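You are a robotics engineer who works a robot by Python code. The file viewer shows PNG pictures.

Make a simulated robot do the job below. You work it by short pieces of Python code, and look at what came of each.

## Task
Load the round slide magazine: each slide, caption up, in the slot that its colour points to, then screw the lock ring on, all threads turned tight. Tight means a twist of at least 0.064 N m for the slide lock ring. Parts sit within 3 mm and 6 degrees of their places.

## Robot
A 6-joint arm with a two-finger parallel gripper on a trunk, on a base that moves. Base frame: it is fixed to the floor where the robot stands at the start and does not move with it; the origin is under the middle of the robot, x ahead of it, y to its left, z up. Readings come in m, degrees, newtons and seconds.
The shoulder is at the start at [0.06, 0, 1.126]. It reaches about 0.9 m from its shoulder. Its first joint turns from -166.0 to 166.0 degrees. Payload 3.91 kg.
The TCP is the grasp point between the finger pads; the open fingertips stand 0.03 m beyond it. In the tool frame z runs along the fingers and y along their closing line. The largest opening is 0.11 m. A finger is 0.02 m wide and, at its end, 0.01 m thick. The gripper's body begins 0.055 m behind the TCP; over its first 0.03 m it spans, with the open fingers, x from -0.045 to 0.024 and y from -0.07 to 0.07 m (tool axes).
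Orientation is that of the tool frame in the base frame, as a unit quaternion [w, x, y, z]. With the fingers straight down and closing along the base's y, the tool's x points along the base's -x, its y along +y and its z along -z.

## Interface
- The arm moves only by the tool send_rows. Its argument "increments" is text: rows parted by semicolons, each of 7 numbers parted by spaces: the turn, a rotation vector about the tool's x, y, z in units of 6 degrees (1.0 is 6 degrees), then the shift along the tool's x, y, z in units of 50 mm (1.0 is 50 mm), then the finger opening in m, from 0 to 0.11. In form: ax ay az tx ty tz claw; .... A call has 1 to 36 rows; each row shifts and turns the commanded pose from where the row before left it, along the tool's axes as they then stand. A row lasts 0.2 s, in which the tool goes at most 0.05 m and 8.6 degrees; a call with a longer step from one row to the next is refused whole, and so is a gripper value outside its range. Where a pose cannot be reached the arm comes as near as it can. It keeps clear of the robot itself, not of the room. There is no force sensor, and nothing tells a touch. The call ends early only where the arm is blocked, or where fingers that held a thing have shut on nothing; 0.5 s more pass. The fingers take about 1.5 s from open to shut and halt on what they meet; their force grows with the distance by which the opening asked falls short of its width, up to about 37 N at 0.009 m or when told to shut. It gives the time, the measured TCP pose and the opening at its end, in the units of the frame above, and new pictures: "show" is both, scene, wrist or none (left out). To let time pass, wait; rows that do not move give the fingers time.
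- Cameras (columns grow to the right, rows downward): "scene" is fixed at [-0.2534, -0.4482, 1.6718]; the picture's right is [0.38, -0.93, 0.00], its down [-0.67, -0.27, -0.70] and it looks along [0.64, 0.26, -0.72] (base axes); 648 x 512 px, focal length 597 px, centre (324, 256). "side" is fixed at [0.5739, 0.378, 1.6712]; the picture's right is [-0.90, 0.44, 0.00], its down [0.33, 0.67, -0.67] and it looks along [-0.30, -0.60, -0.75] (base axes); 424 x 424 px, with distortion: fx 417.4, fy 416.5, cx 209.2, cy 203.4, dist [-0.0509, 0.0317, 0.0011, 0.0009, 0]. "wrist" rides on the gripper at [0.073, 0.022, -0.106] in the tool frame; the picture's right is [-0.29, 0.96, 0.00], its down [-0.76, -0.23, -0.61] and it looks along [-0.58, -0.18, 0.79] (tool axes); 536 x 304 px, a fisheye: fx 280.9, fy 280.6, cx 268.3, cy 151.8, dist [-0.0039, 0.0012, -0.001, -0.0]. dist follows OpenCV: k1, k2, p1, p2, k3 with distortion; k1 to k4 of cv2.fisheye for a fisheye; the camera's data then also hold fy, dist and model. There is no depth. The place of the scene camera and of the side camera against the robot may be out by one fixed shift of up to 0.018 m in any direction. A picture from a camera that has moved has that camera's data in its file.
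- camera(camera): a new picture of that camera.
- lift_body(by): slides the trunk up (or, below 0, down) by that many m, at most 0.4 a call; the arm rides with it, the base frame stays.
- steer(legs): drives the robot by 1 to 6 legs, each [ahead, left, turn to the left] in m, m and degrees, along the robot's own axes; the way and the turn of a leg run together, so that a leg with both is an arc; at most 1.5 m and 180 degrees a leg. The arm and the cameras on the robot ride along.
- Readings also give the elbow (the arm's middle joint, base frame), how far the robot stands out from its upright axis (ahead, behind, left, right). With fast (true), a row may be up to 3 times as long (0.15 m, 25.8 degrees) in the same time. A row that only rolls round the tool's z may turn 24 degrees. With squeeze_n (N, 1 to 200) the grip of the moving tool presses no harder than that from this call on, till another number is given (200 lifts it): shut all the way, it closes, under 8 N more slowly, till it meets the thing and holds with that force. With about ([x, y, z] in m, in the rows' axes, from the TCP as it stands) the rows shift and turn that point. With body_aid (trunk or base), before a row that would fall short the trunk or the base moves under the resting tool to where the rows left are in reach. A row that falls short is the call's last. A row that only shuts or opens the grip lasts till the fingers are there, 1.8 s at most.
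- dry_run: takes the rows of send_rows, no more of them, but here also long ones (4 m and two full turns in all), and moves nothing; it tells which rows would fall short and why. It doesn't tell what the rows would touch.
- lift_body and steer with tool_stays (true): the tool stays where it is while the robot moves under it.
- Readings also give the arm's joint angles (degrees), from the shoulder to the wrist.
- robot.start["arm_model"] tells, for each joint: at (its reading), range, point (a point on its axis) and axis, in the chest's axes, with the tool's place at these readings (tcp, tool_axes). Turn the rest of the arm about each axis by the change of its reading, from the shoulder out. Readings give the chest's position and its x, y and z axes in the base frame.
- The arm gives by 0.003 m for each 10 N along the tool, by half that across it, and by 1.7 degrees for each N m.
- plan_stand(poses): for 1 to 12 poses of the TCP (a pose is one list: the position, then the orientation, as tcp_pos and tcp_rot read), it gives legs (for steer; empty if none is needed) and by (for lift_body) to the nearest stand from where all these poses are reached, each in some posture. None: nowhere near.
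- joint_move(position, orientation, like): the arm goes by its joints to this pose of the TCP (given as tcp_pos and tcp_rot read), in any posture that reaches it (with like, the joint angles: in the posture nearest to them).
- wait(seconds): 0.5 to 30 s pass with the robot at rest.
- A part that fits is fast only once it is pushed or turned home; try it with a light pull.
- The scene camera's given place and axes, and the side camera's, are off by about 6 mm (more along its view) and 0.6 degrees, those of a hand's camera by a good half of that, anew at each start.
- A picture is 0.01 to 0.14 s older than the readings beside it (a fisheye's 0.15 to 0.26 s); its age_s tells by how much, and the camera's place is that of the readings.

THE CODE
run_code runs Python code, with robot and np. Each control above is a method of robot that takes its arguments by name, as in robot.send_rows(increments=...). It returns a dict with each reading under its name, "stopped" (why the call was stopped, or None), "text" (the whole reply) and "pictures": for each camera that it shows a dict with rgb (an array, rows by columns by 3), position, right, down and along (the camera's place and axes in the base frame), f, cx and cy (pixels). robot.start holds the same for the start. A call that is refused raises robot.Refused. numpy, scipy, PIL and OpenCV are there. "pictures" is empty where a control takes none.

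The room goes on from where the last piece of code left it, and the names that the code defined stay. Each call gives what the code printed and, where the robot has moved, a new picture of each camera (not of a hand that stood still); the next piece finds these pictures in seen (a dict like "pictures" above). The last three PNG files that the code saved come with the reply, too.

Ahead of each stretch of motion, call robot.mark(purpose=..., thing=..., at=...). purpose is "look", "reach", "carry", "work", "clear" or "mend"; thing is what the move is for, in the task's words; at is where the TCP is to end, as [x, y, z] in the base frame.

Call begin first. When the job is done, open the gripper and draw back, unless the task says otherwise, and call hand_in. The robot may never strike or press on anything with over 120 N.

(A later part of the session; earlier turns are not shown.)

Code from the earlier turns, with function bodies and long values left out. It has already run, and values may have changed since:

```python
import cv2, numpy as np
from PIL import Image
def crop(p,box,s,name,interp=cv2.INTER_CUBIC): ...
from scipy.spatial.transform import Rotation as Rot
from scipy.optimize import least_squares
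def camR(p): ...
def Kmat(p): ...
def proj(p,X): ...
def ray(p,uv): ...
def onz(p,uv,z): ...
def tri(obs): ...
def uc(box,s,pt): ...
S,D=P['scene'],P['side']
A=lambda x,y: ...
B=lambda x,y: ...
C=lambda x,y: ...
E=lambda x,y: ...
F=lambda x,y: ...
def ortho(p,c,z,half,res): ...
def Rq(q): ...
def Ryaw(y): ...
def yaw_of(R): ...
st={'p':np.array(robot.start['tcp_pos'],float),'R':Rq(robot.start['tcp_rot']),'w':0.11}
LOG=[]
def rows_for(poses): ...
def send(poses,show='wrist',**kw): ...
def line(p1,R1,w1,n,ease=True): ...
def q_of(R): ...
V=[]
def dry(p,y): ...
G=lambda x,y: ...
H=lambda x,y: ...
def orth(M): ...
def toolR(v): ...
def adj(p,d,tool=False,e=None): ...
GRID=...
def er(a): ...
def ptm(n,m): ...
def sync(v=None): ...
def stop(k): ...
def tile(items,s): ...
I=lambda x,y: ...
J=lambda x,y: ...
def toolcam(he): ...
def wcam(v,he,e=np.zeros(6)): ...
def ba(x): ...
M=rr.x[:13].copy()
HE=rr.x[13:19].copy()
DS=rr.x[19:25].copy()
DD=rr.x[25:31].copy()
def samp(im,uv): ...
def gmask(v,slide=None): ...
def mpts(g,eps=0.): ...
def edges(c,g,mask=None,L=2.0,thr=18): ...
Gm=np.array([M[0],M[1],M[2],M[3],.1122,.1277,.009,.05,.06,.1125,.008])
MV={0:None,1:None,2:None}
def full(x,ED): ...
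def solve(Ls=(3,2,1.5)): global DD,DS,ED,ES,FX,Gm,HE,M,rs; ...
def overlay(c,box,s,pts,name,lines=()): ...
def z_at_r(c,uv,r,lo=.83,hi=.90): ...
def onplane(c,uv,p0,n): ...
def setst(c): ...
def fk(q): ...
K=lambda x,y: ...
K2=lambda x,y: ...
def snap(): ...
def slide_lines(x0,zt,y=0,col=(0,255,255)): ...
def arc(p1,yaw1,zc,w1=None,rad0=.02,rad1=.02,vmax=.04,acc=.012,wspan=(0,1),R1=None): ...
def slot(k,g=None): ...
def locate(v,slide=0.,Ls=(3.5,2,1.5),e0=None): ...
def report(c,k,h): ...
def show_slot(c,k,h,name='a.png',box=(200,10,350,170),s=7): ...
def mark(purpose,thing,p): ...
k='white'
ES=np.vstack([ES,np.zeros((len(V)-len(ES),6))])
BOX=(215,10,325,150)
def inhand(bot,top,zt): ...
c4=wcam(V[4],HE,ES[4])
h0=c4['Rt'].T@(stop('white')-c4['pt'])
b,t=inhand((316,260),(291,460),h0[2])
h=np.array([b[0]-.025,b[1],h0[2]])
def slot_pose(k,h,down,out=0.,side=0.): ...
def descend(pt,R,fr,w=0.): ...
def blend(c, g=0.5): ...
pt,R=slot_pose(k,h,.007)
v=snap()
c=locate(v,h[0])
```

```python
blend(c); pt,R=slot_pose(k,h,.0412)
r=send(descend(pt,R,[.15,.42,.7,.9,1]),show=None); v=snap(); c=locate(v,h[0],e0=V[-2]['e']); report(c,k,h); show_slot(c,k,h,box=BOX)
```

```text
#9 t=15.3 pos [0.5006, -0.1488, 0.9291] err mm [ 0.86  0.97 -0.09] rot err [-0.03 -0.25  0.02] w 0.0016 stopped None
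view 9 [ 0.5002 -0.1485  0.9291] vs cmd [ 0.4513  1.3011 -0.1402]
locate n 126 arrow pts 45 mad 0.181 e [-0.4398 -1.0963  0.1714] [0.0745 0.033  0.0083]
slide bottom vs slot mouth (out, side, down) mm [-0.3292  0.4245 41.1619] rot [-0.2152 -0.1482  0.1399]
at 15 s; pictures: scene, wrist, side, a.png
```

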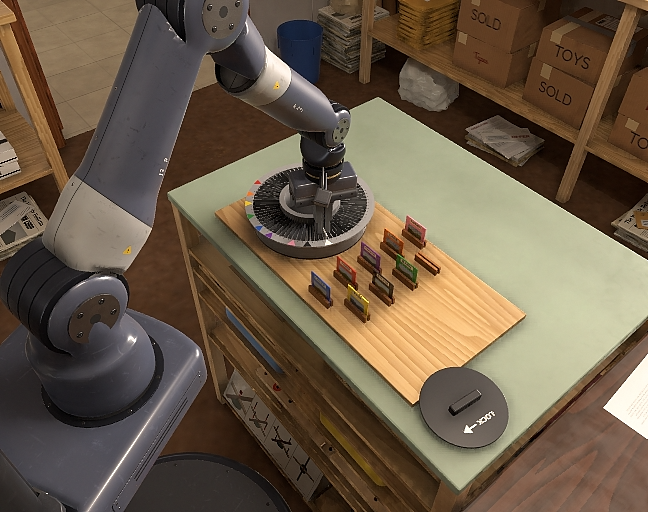

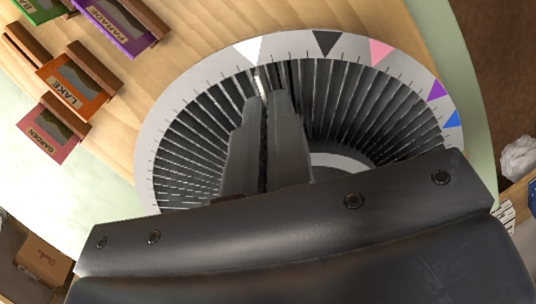

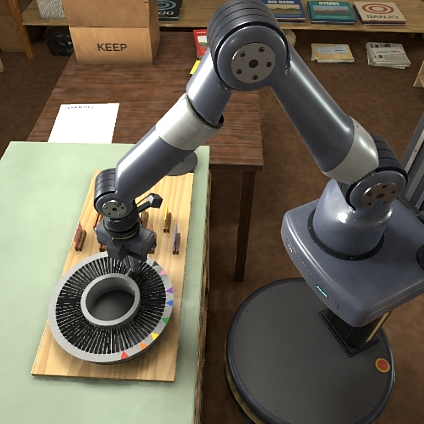

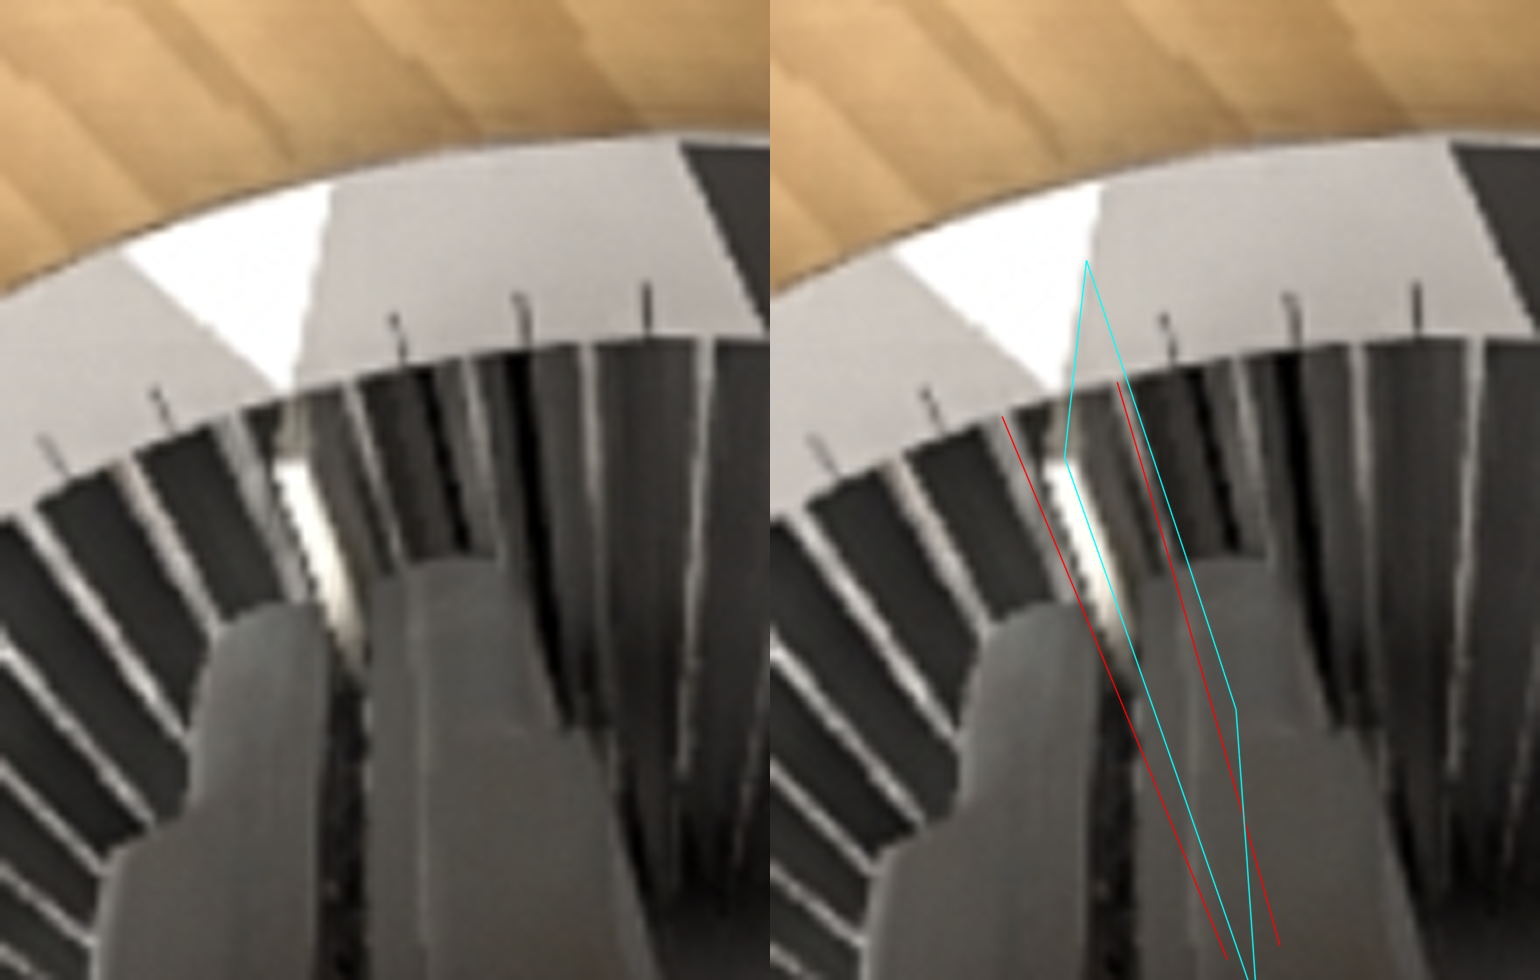

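```python
mark('clear','white slide',st['p'])
r=send([(st['p'],st['R'],0.008)],show=None); v=snap(); c=locate(v,h[0],e0=V[-2]['e']); report(c,k,h); show_slot(c,k,h,box=(215,30,325,170))
```

```text
#10 t=15.9 pos [0.5005, -0.1466, 0.9286] err mm [ 0.76  3.17 -0.59] rot err [-0.03 -0.25  0.02] w 0.0089 stopped None
view 10 [ 0.5001 -0.1477  0.9277] vs cmd [ 0.353   2.0493 -1.479 ]
locate n 120 arrow pts 45 mad 0.138 e [-0.6907 -1.3053 -0.3542] [ 0.0235  0.1975 -0.0253]
slide bottom vs slot mouth (out, side, down) mm [-0.3168  1.1604 43.0276] rot [-0.29   -0.0874  0.1213]
at 16 s; pictures: scene, wrist, side, a.png
```

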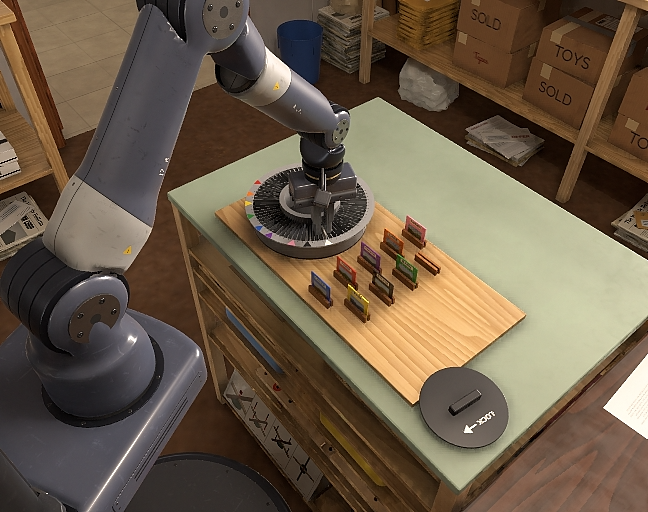

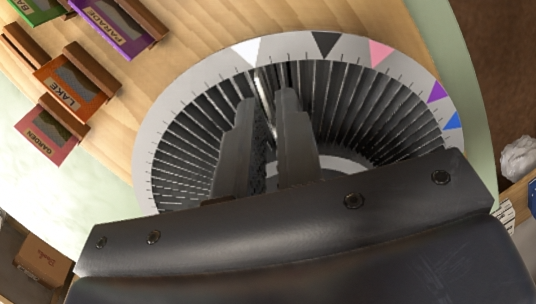

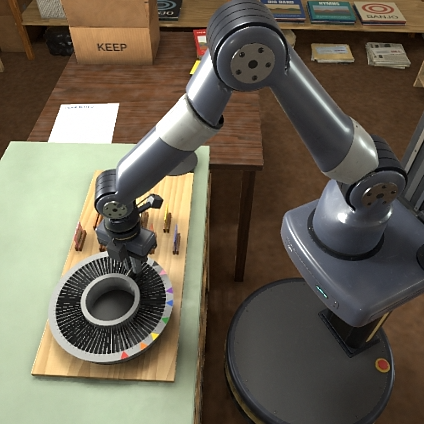

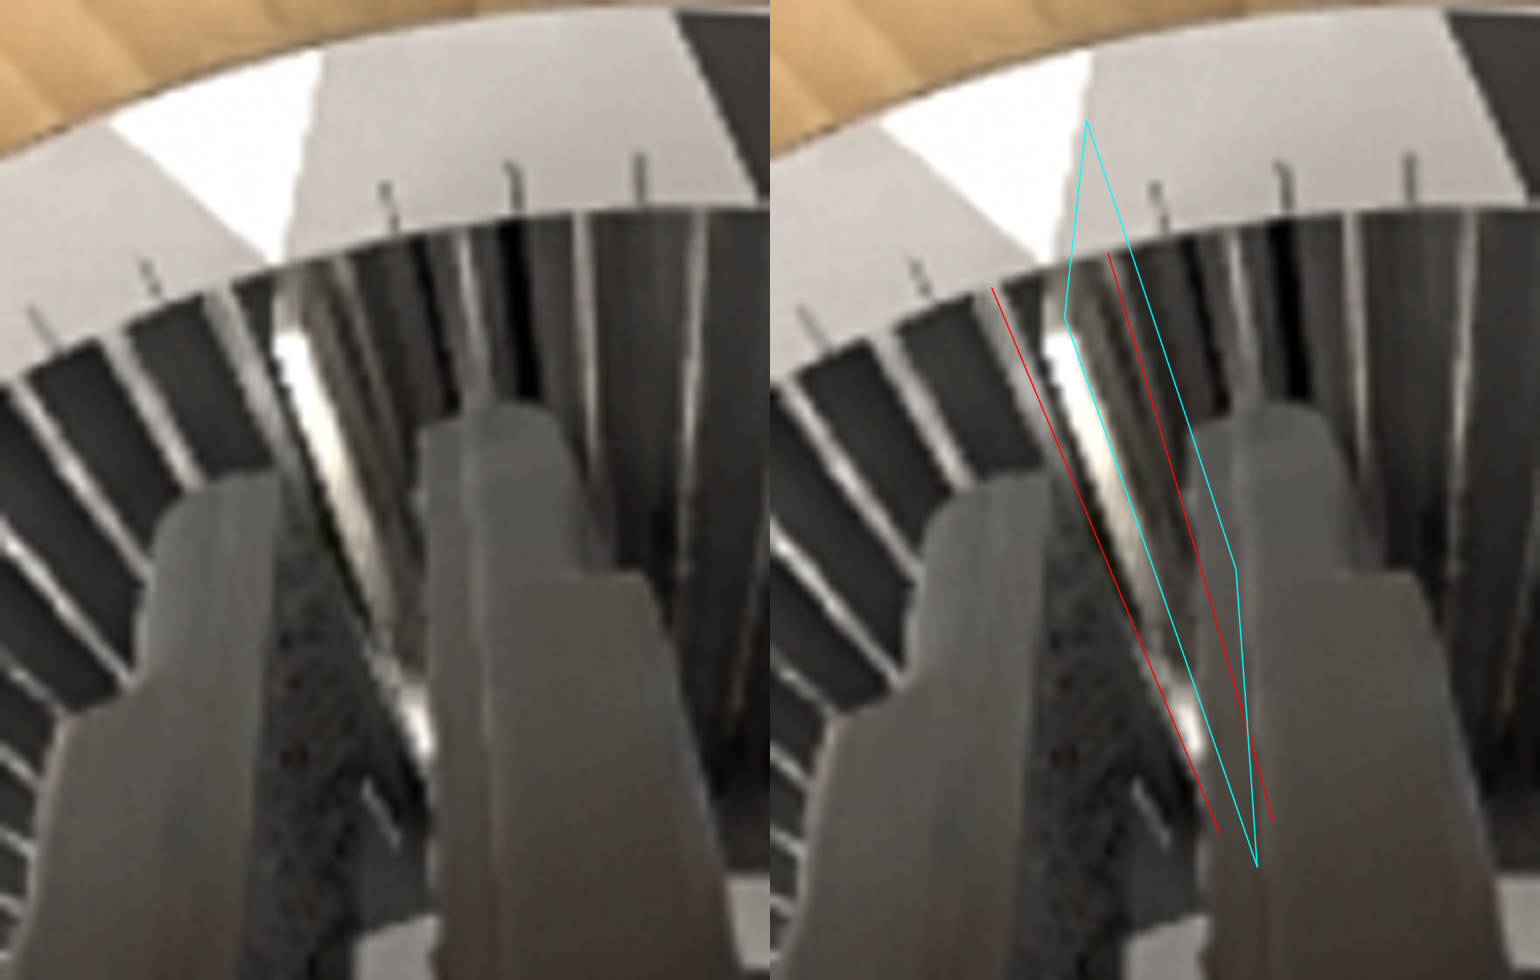

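```python
act={i:wcam(V[i],HE,V[i].get('e',ES[i] if i<len(ES) else np.zeros(6))) for i in range(len(V))}
starts={0:np.array(robot.start['tcp_pos']),1:V[0]['cmd'][0],2:V[1]['cmd'][0],3:V[2]['tcp0'],4:act[3]['pt'],5:V[5]['cmd'][0],6:V[5]['cmd'][0],7:act[6]['pt'],8:act[7]['pt'],9:act[8]['pt'],10:V[10]['cmd'][0]}
pc=starts[0].copy()
for i in range(len(V)):
    inc=V[i]['cmd'][0]-starts[i]; pc=pc+inc; a_=act[i]['pt']; f=fk(LOG[i]['joint angles'])[0]+[0,0,1.1255]
    print(i,'H1',np.round((a_-pc)*1e3,1),'H2',np.round((a_-(V[i-1]['tcp0']+inc))*1e3,1) if i else '','H3',np.round((a_-(act[i-1]['pt']+inc))*1e3,1) if i else '','read-act',np.round((V[i]['tcp0']-a_)*1e3,1),'fk-act',np.round((f-a_)*1e3,1),LOG[i]['joint angles'],LOG[i]['chest position'])
print(onplane(act[10],uc((215,30),7,(290,333)),slot('white')[0],er(slot('white')[1]+90))-np.r_[Gm[:3]])
```

```text
0 H1 [-0.1  0.1 -0. ] H2  H3  read-act [-0.2 -0.7  0.4] fk-act [-0.5 -1.3 -0.4] [1.6, 17.8, 0.0, 104.9, -0.2, 57.2, -9.2] [0.0006, 0.0003, 1.1267]
1 H1 [ 0.3 -1.2  1.3] H2 [ 0.6 -0.6  0.9] H3 [ 0.5 -1.4  1.3] read-act [-0.2  0.2 -0.3] fk-act [-0.5 -0.6  0.6] [13.0, 35.3, 0.0, 94.5, -0.1, 49.9, -31.0] [0.0017, 0.0003, 1.1274]
2 H1 [-0.8 -0.4  2.1] H2 [-0.9  0.6  1.1] H3 [-1.1  0.8  0.7] read-act [ 0.5 -1.  -0.4] fk-act [-0.7 -0.6  0.7] [22.9, 42.2, 0.0, 84.0, 0.0, 53.7, -56.7] [0.0018, -0.0, 1.1274]
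3 H1 [ 0.7 -0.9 -0.2] H2 [ 1.   0.5 -1.9] H3 [ 1.5 -0.4 -2.3] read-act [-0.7 -0.2  0.3] fk-act [-1.2 -0.5  0.8] [36.6, 59.2, 0.0, 57.3, -0.3, 63.7, -98.1] [0.0011, -0.0002, 1.1262]
4 H1 [ 0.3 -1.9  0.4] H2 [ 0.2 -0.9  0.3] H3 [-0.4 -1.   0.6] read-act [ 0.2 -0.1  1.5] fk-act [-1.4  0.1  1.9] [36.8, 61.6, 0.0, 58.3, 0.1, 60.1, -98.4] [0.001, -0.0001, 1.1262]
5 H1 [ 0.2 -1.2  1.1] H2 [-0.3  0.7 -0.8] H3 [-0.1  0.7  0.7] read-act [ 0.5 -0.6  0.6] fk-act [-0.9 -0.1  0.8] [36.8, 61.5, 0.0, 58.6, 0.3, 59.6, -98.4] [0.001, -0.0001, 1.1262]
6 H1 [ 0.7 -1.7  2.8] H2 [-0.   0.1  1.2] H3 [ 0.5 -0.5  1.8] read-act [0.1 0.5 0.1] fk-act [-0.7  0.5 -0.7] [18.7, 40.9, 0.0, 86.8, 0.3, 52.1, -57.5] [0.0013, 0.0011, 1.1251]
7 H1 [ 0.  -1.8  2.5] H2 [-0.8 -0.6 -0.4] H3 [-0.6 -0.1 -0.3] read-act [-0.5  0.8 -2.2] fk-act [-1.3  0.5 -1.1] [18.7, 42.3, 0.0, 87.7, -0.2, 49.6, -57.3] [0.0013, 0.0011, 1.1251]
8 H1 [ 0.3 -1.8  3.5] H2 [ 0.8 -0.8  3.2] H3 [0.3 0.  1. ] read-act [ 0.6  1.7 -1.8] fk-act [-0.3  0.7 -1.4] [18.6, 43.4, 0.0, 87.5, -0.1, 48.7, -57.3] [0.0012, 0.0012, 1.1251]
9 H1 [ 0.3 -1.6  3.6] H2 [-0.6 -1.5  1.8] H3 [0.  0.2 0. ] read-act [ 0.8  0.8 -0.1] fk-act [-0.4  0.1  0.6] [18.8, 47.4, 0.0, 87.7, 0.3, 44.8, -57.8] [0.001, 0.0012, 1.1252]
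10 H1 [-0.1 -1.   1.7] H2 [-1.2 -0.2 -1.7] H3 [-0.3  0.5 -1.9] read-act [1.1 2.4 1.2] fk-act [-1.   0.7  0.9] [18.7, 47.5, 0.0, 87.9, 0.3, 44.6, -57.7] [0.0013, 0.0012, 1.1251]
[-0.085  -0.0683  0.005 ]
at 16 s; pictures: none, as the robot has not moved
```

```python
def reach(k,yaw,c):
    setst(c); T=stop(k); g=np.r_[T[:2],M[8]+.0297-.007]
    mark('reach',k+' slide',g)
    r=send(arc(g,yaw,.968,w1=.018,rad0=.022,rad1=.022,wspan=(.1,.7)),show=None); v=snap(); c=wcam(v,HE)
    print('slide top in tool (reading)',c['Rt'].T@(T-c['pt'])*1e3)
    L=[]
    for kk in GRID:
        if kk in DONE: continue
        a,b=ptm(('s',kk,0),M),ptm(('s',kk,1),M); L+=[(a,b,(0,255,255))]
    overlay(c,(190,20,420,190),6,[],'a.png',L); return v,c
DONE=['white']; k='black'; YP=M[9]+180
v,c=reach(k,YP,c)
```

```text
#11 t=18.0 pos [0.4275, -0.2921, 0.9251] err mm [0.89 0.28 1.5 ] rot err [ 0.06 -0.1  -0.27] w 0.0175 stopped None
view 11 [ 0.4274 -0.2923  0.9242] vs cmd [0.801  0.0908 0.6321]
slide top in tool (reading) [ 0.5108  0.681  23.3305]
at 18 s; pictures: scene, wrist, side, a.png
```

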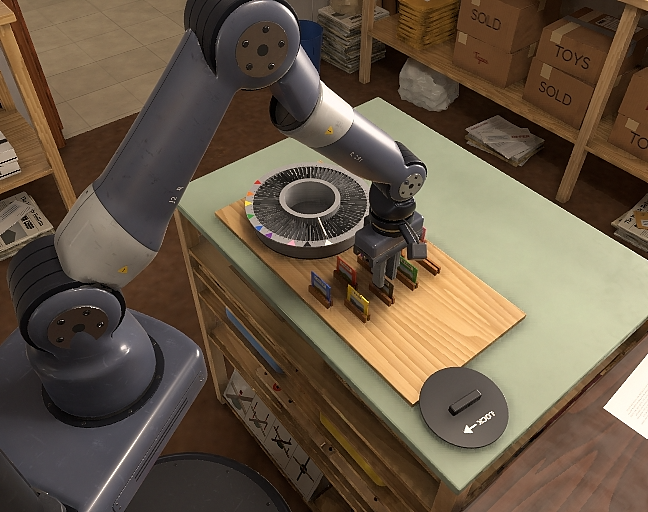

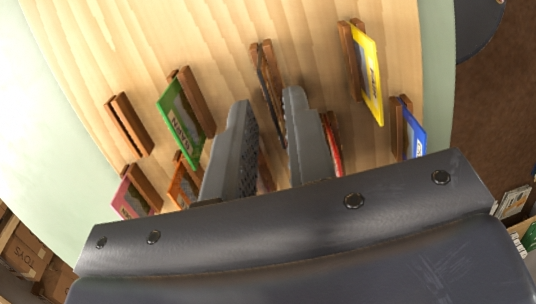

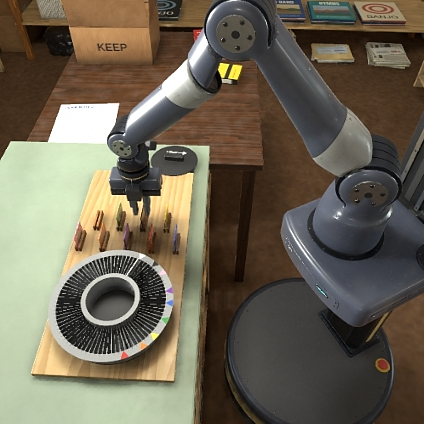

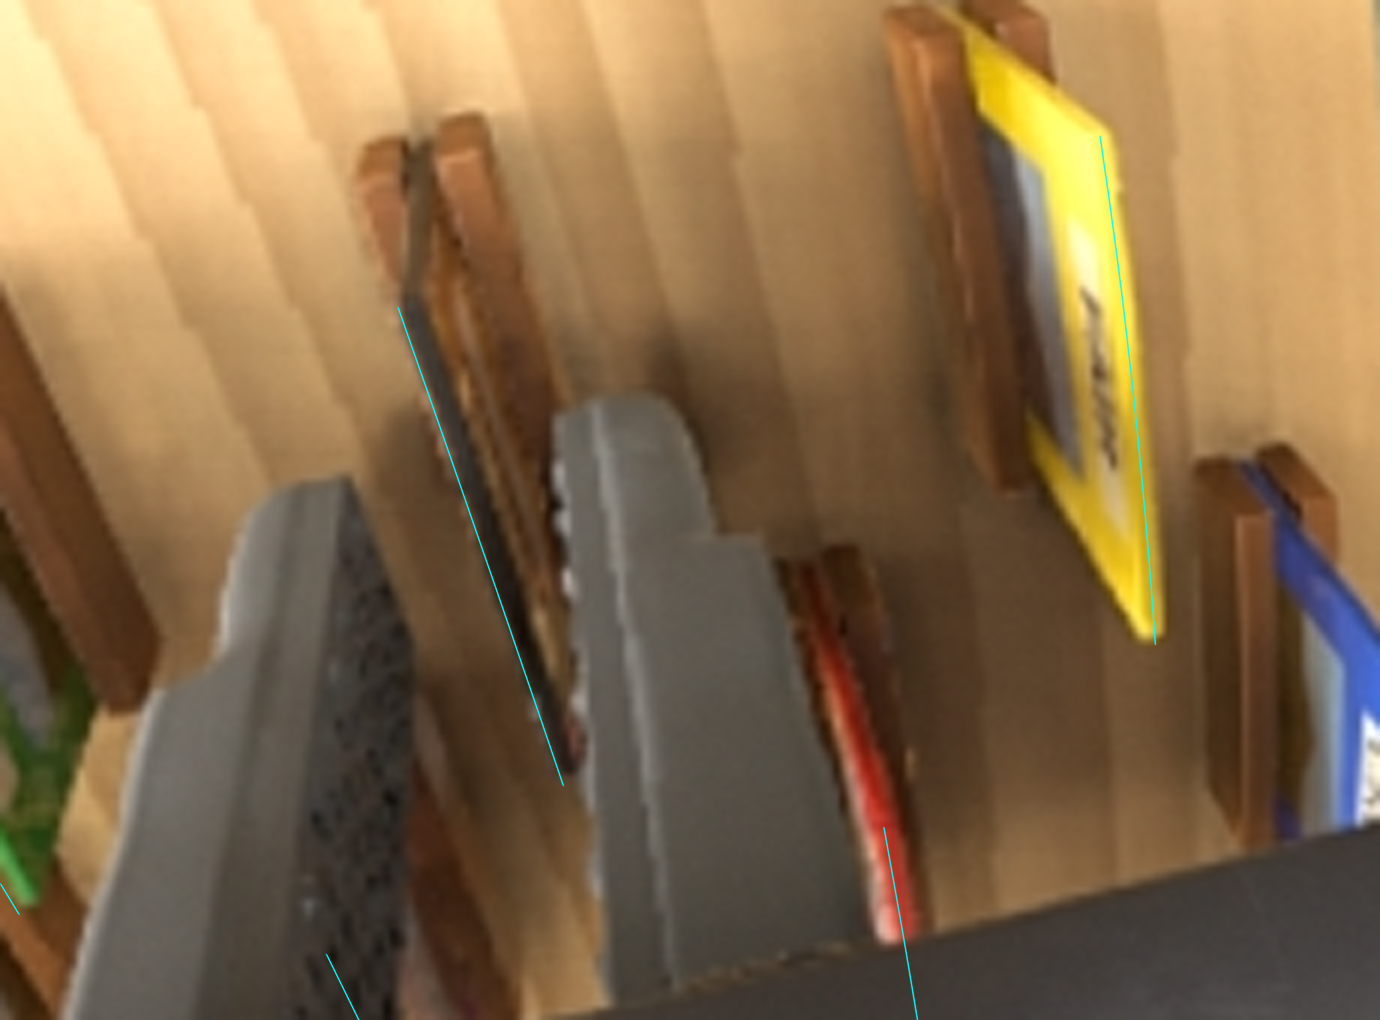

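```python
def locate_pts(v,pts):
    X=np.array([ptm(('s',kk,j),M) for (kk,j) in pts]); U=np.array([K2(*u) for u in pts.values()])
    o=least_squares(lambda e:np.r_[(proj(wcam(v,HE,e),X)-U).ravel()/.5,e[:3]/.001,e[3:]/.002],np.zeros(6),x_scale=.001); v['e']=o.x
    c=wcam(v,HE,o.x); print('res',np.round(o.fun[:-6]*.5,1),'e',o.x[:3]*1e3,'top in tool',c['Rt'].T@(stop(k)-c['pt'])*1e3); return c
c=locate_pts(v,{('black',1):(410,301),('black',0):(572,770),('yellow',1):(1102,134),('yellow',0):(1152,639),('green',0):(31,902)})
def seat_lines(k,top=.009,col=(255,0,0)):
    p,a=slot(k); return [(p+er(a)*.025+[0,0,top],p-er(a)*.025+[0,0,top],col)]
Da=adj(D,DD); Da['rgb']=seen['side']['rgb']; Sa=adj(S,DS); Sa['rgb']=seen['scene']['rgb']
Image.fromarray(np.hstack([overlay(Da,(110,243,160,293),14,[],None,seat_lines('white')),overlay(Sa,(296,205,346,255),14,[],None,seat_lines('white'))])).save('a.png')
```

```text
res [-0.1 -0.1 -0.2  0.8 -0.2 -0.1  0.6 -0.5 -0.1  0.1] e [ 0.3941 -0.7883  2.0383] top in tool [ 0.0157  1.4168 25.3686]
at 18 s; pictures: a.png
```

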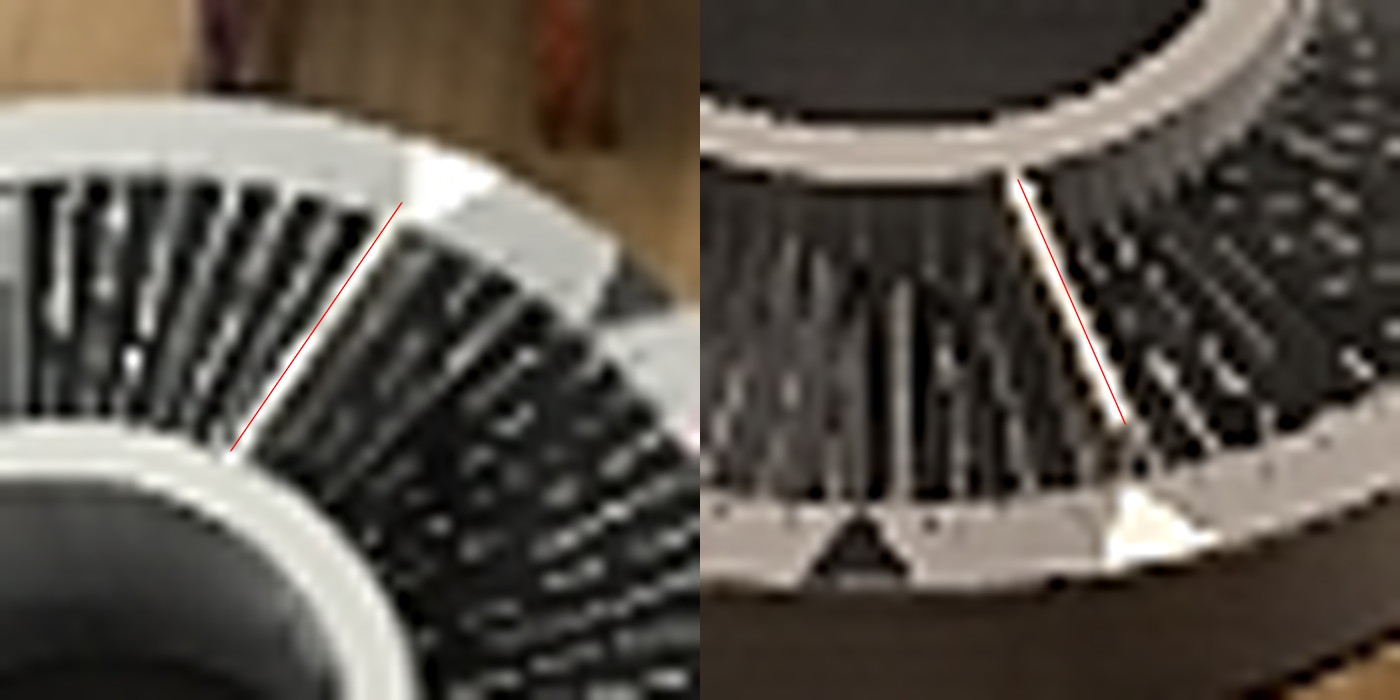

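```python
def grip(k,yaw,c):
    setst(c); T=stop(k); g=np.r_[T[:2],M[8]+.0297-.0065]; R=Ryaw(yaw)
    r=send([(g,R,.012),(g,R,0.)],show=None,squeeze_n=20); v=snap(); return v
def flow_pose(v0,c0,v1):
    # pose of v1 from v0 by tracking the board's and stands' texture
    g0=cv2.cvtColor(v0['rgb'],cv2.COLOR_RGB2GRAY); g1=cv2.cvtColor(v1['rgb'],cv2.COLOR_RGB2GRAY)
    X=[]
    for kk in GRID:
        for j in(0,1):
            p=ptm(('s',kk,j),M)
            if kk!=k and kk not in DONE: X.append(p)
            if j==1: X.append(p-[0,0,.044])
            elif kk in DONE: X.append(p-[0,0,.038])
    X=np.array(X); u0=proj(c0,X); m=gmask(v0)|gmask(v1)
    ok=(u0[:,0]>8)&(u0[:,0]<528)&(u0[:,1]>8)&(u0[:,1]<296); X,u0=X[ok],u0[ok]; ok=m[u0[:,1].astype(int),u0[:,0].astype(int)]==0; X,u0=X[ok],u0[ok]
    u1,s_,_=cv2.calcOpticalFlowPyrLK(g0,g1,u0.astype(np.float32),None,winSize=(13,13),maxLevel=1); ok=s_.ravel()>0
    o=least_squares(lambda e:np.r_[(proj(wcam(v1,HE,e),X[ok])-u1[ok]).ravel()/.25,e[:3]/.0015,e[3:]/.002],v0['e'],x_scale=.001,loss='soft_l1'); v1['e']=o.x
    c=wcam(v1,HE,o.x); print('flow n',ok.sum(),np.round(o.fun[:-6]*.25,1),'top in tool',c['Rt'].T@(stop(k)-c['pt'])*1e3); return c
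v0,c0_=v,c; v=grip(k,YP,c); c=flow_pose(v0,c0_,v)
h=c['Rt'].T@(stop(k)-c['pt']); h[1]=.0003
T=toolcam(HE); T['rgb']=v['rgb']
Image.fromarray(np.hstack([overlay(T,BOX,7,[],None),overlay(T,BOX,7,[],None,slide_lines(h[0],h[2],h[1]))])).save('a.png')
```

```text
#12 t=18.9 pos [0.4268, -0.2913, 0.9228] err mm [ 0.19  1.08 -1.3 ] rot err [0.24 0.27 0.14] w 0.0017 stopped None
view 12 [ 0.4266 -0.2915  0.9219] vs cmd [ 0.0404  0.8705 -2.232 ]
flow n 14 [ 0.5  0.9 -0.2 -0.1 -0.1  0.5  0.9 -1.4 -0.3  0.3 -0.1 -0.1 -0.2 -0.3 -0.1 -0.1 -0.2  0.   0.3 -0.2 -0.1  0.2  0.2 -0.1  0.1  0.   0.1  0. ] top in tool [-0.22    0.5569 19.9756]
at 19 s; pictures: scene, wrist, side, a.png
```

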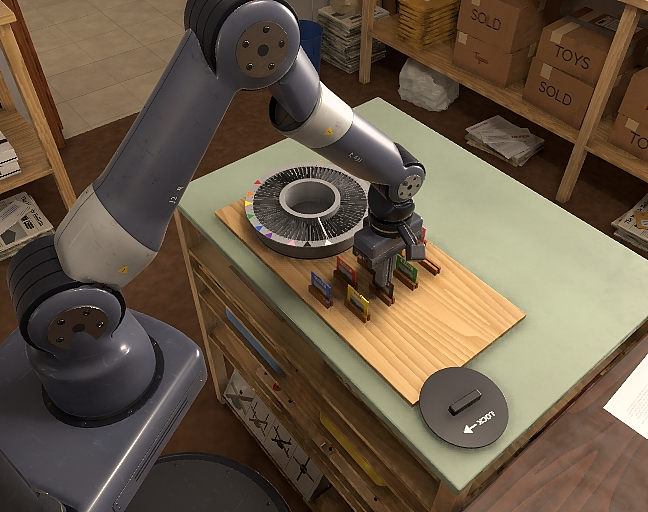

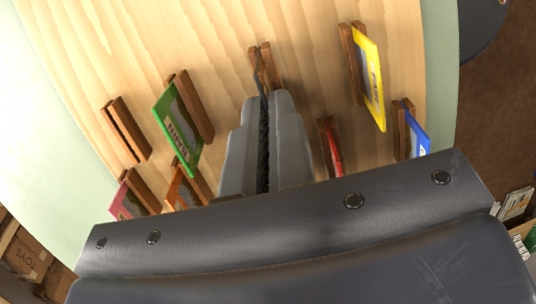

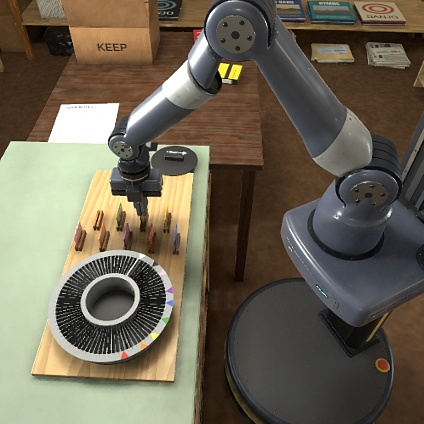

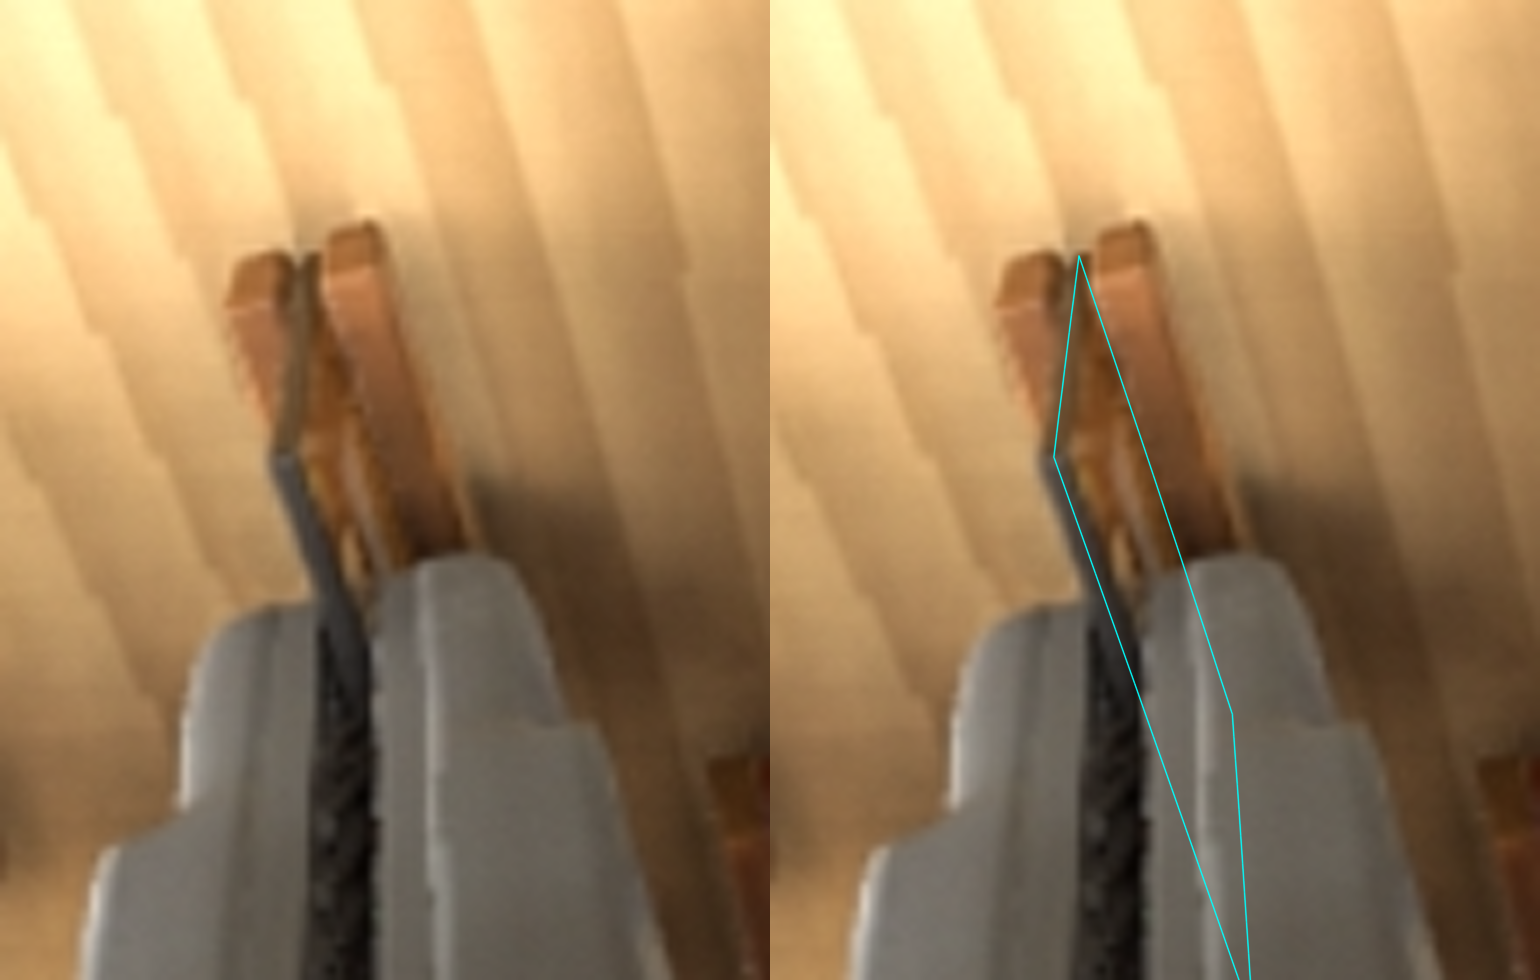

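```python
def carry(k,c):
    global h
    setst(c); p,a=slot(k); pt,R=slot_pose(k,h,-.014,.0003)
    mark('carry',k+' slide',slot_pose(k,h,.040)[0])
    send(arc(pt,a,1.002,rad0=.025,rad1=.02),show=None); v=snap(); c=locate(v,h[0]); d=report(c,k,h)
    blend(c); pt,R=slot_pose(k,h,-.0025,.0002)
    send(descend(pt,R,[.15,.6,1]),show=None); v=snap(); c=locate(v,h[0]); d=report(c,k,h); show_slot(c,k,h,box=BOX)
    return v,c
v,c=carry(k,c)
```

```text
#13 t=21.4 pos [0.4859, -0.1224, 0.9816] err mm [-1.27  3.04  0.93] rot err [0.23 0.04 0.19] w 0.0013 stopped None
view 13 [ 0.4859 -0.1233  0.9811] vs cmd [-1.222   2.1789  0.4799]
locate n 195 arrow pts 75 mad 0.108 e [-0.045  -0.8459  1.0472] [ 0.031   0.033  -0.0562]
slide bottom vs slot mouth (out, side, down) mm [  1.1705   1.6158 -15.5265] rot [0.0655 0.1314 0.1741]
#14 t=22.4 pos [0.4874, -0.1237, 0.9681] err mm [ 0.14  1.7  -1.07] rot err [0.23 0.04 0.07] w 0.0013 stopped None
view 14 [ 0.4876 -0.124   0.9681] vs cmd [ 0.3895  1.4133 -1.0441]
locate n 178 arrow pts 70 mad 0.103 e [ 0.0848 -1.9769  0.815 ] [ 0.1213  0.0624 -0.002 ]
slide bottom vs slot mouth (out, side, down) mm [-0.0209 -0.7066 -2.2708] rot [0.0089 0.0186 0.0937]
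at 22 s; pictures: scene, wrist, side, a.png
```

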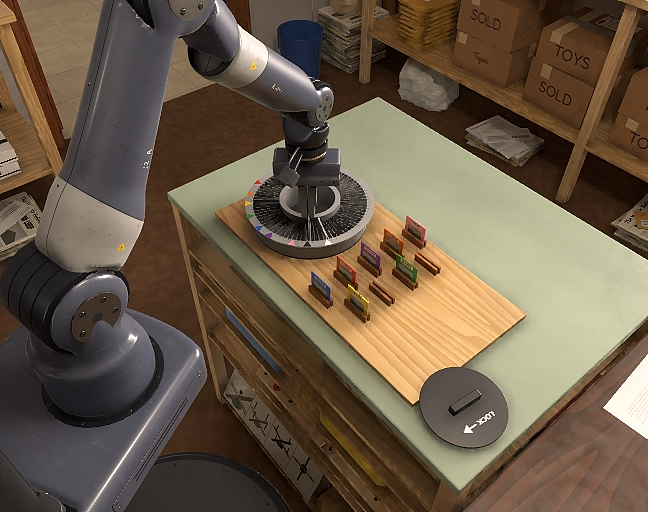

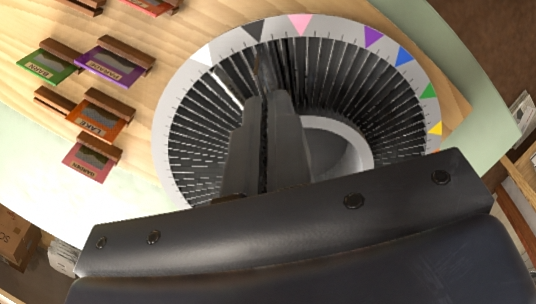

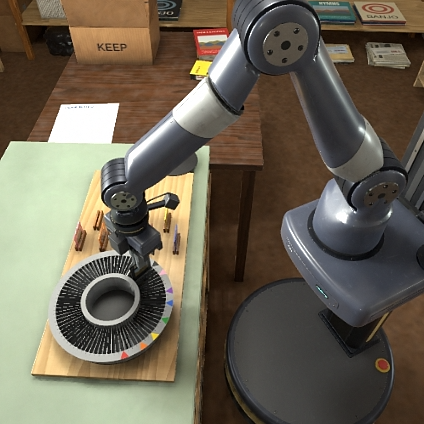

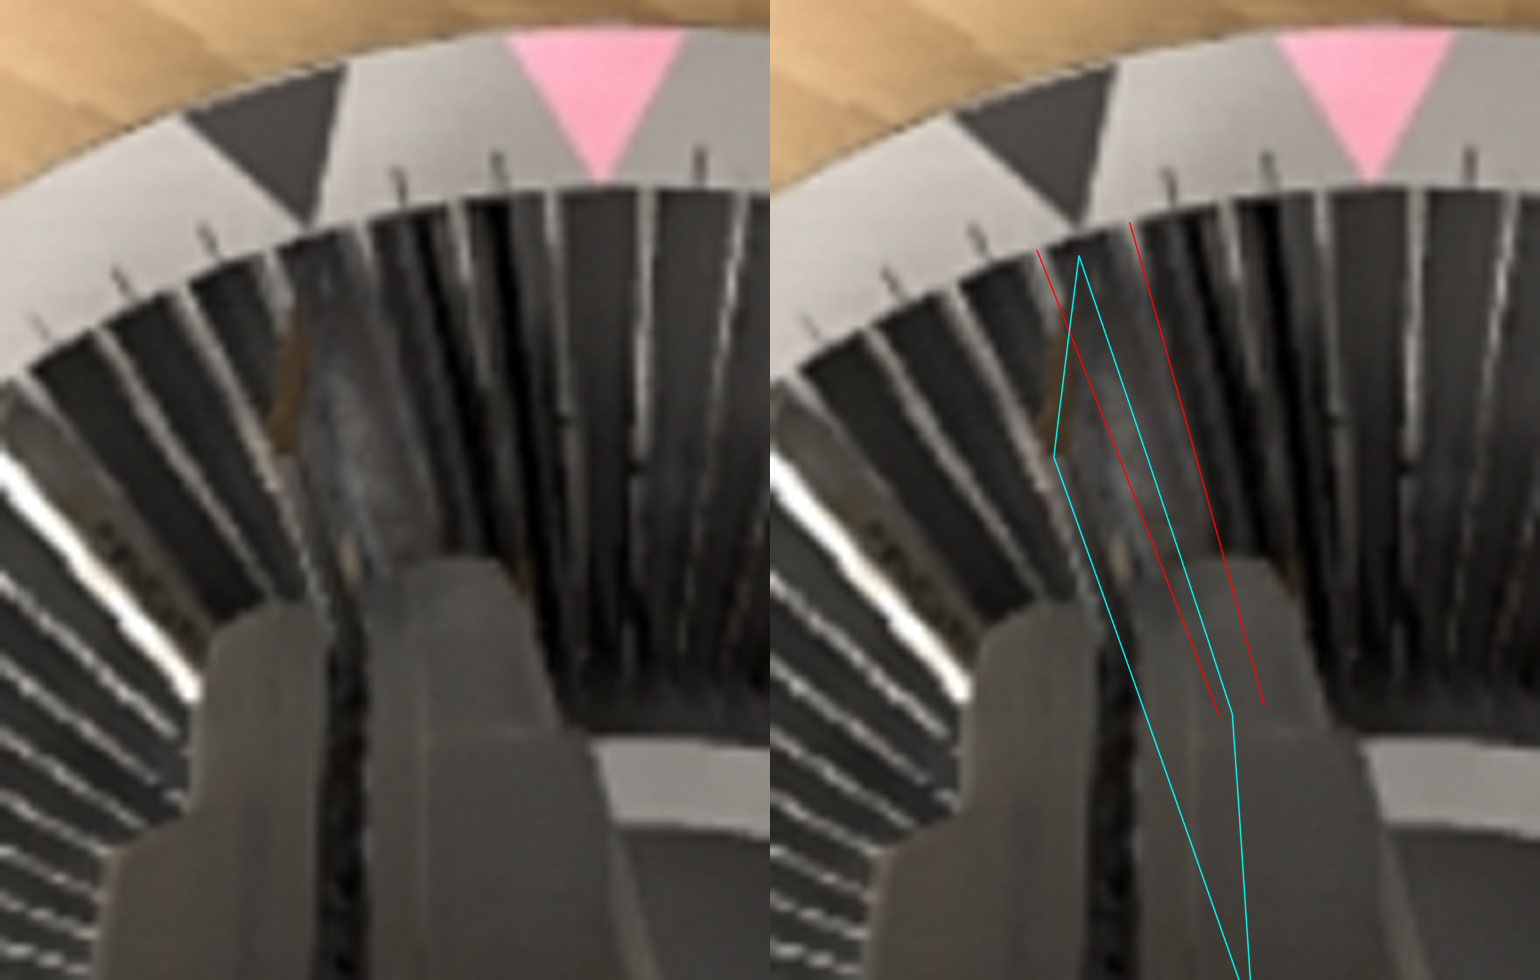

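```python
def enter(k,c):
    blend(c); pt,R=slot_pose(k,h,.006)
    send(descend(pt,R,[.08,.5,1]),show=None); v=snap(); c=locate(v,h[0],e0=V[-2]['e']*[1,1,1,0,0,0]); report(c,k,h); show_slot(c,k,h,box=BOX); return v,c
v,c=enter(k,c)
```

```text
#15 t=23.3 pos [0.4875, -0.1249, 0.9602] err mm [ 0.05  0.43 -0.47] rot err [ 0.02 -0.11  0.07] w 0.0013 stopped None
view 15 [ 0.4875 -0.1243  0.96  ] vs cmd [ 0.024   1.0125 -0.6755]
locate n 174 arrow pts 68 mad 0.107 e [ 0.6638 -1.0149  0.8791] [ 0.0476  0.1752 -0.0275]
slide bottom vs slot mouth (out, side, down) mm [-0.5102 -0.2424  5.7967] rot [-0.0036  0.1083  0.0878]
at 23 s; pictures: scene, wrist, side, a.png
```

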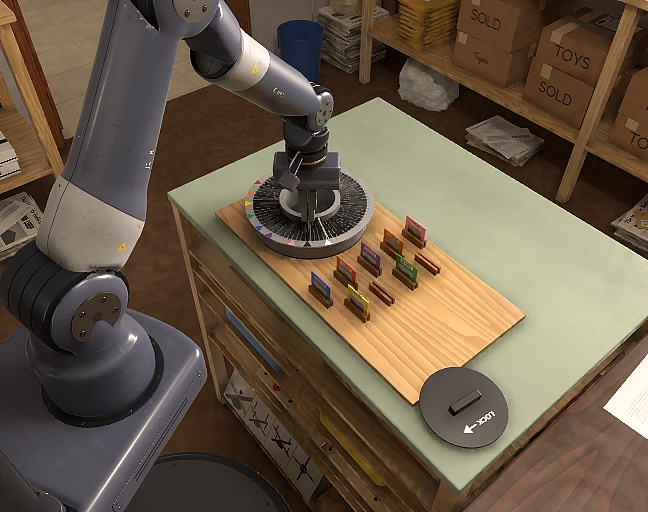

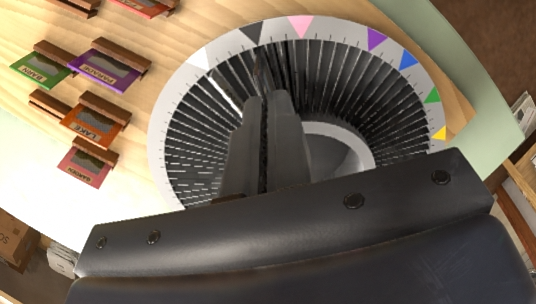

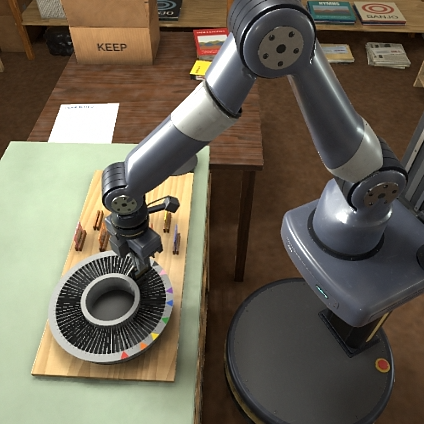

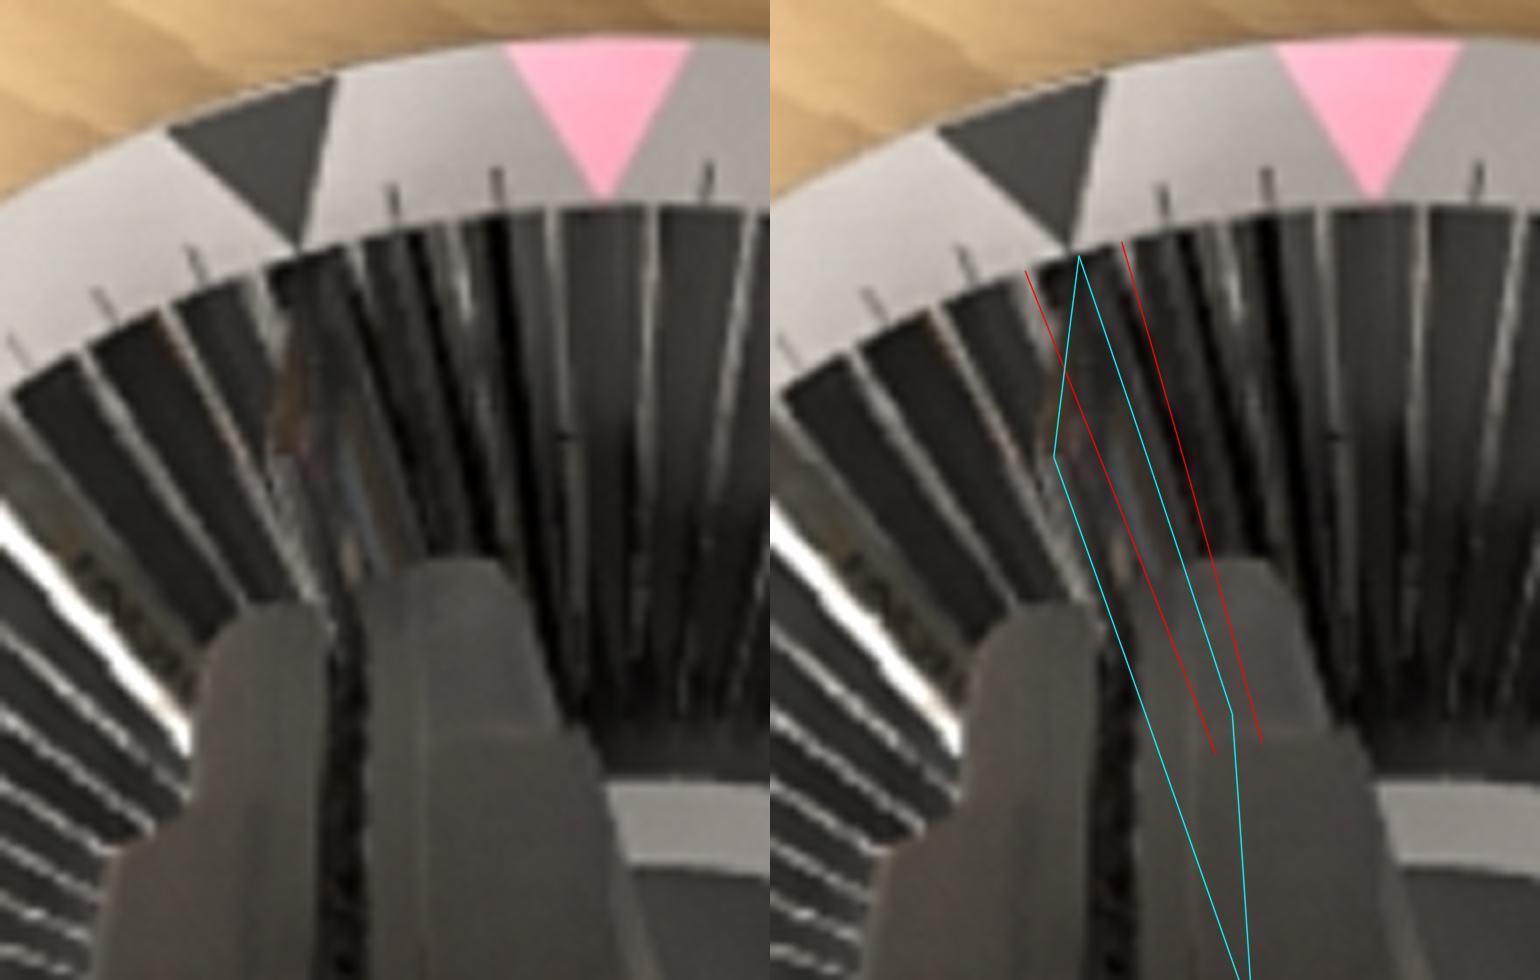

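```python
def home(k,c):
    blend(c); dn=min(.0415,.05-(.0297-h[2])-.0014); pt,R=slot_pose(k,h,dn)
    send(descend(pt,R,[.15,.42,.7,.9,1]),show=None); v=snap(); c=locate(v,h[0],e0=V[-2]['e']*[1,1,1,0,0,0]); d=report(c,k,h)
    if abs(d[2]-dn)>.003 or LOG[-1]['stopped']:
        show_slot(c,k,h,'b.png',box=(215,30,325,170)); raise RuntimeError('not down')
    mark('clear',k+' slide',st['p'])
    send([(st['p'],st['R'],0.007)],show=None); v=snap(); c=locate(v,h[0],e0=V[-2]['e']*[1,1,1,0,0,0]); report(c,k,h); show_slot(c,k,h,'b.png',box=(190,30,320,170),s=6); DONE.append(k); return v,c
v,c=home(k,c)
k='pink'; v,c=reach(k,YP,c)
```

```text
#16 t=24.7 pos [0.4872, -0.1228, 0.9267] err mm [-0.25  2.53 -1.09] rot err [0.23 0.04 0.07] w 0.0013 stopped None
view 16 [ 0.4873 -0.1237  0.9263] vs cmd [-0.1108  1.6273 -1.4929]
locate n 131 arrow pts 54 mad 0.184 e [-0.1415 -1.5269  1.3591] [0.108  0.1203 0.0892]
slide bottom vs slot mouth (out, side, down) mm [ 0.2359  0.2133 39.0094] rot [-0.0246  0.0296  0.082 ]
#17 t=25.2 pos [0.487, -0.1232, 0.9271] err mm [-0.45  2.13 -0.69] rot err [0.11 0.02 0.07] w 0.0071 stopped None
view 17 [ 0.4871 -0.1241  0.9267] vs cmd [-0.356   1.2716 -1.0756]
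locate n 129 arrow pts 54 mad 0.118 e [ 0.2107 -1.6613  0.0757] [0.0475 0.2653 0.0934]
slide bottom vs slot mouth (out, side, down) mm [ 0.5572 -0.2651 39.8756] rot [-0.0391  0.232   0.0895]
#18 t=27.7 pos [0.5853, -0.3037, 0.9242] err mm [0.94 2.02 0.6 ] rot err [ 0.41 -0.02 -0.18] w 0.0186 stopped None
view 18 [ 0.5853 -0.3037  0.9243] vs cmd [0.8968 2.0002 0.6959]
slide top in tool (reading) [ 2.197   0.0029 23.3954]
at 28 s; pictures: scene, wrist, side, b.png, a.png
```

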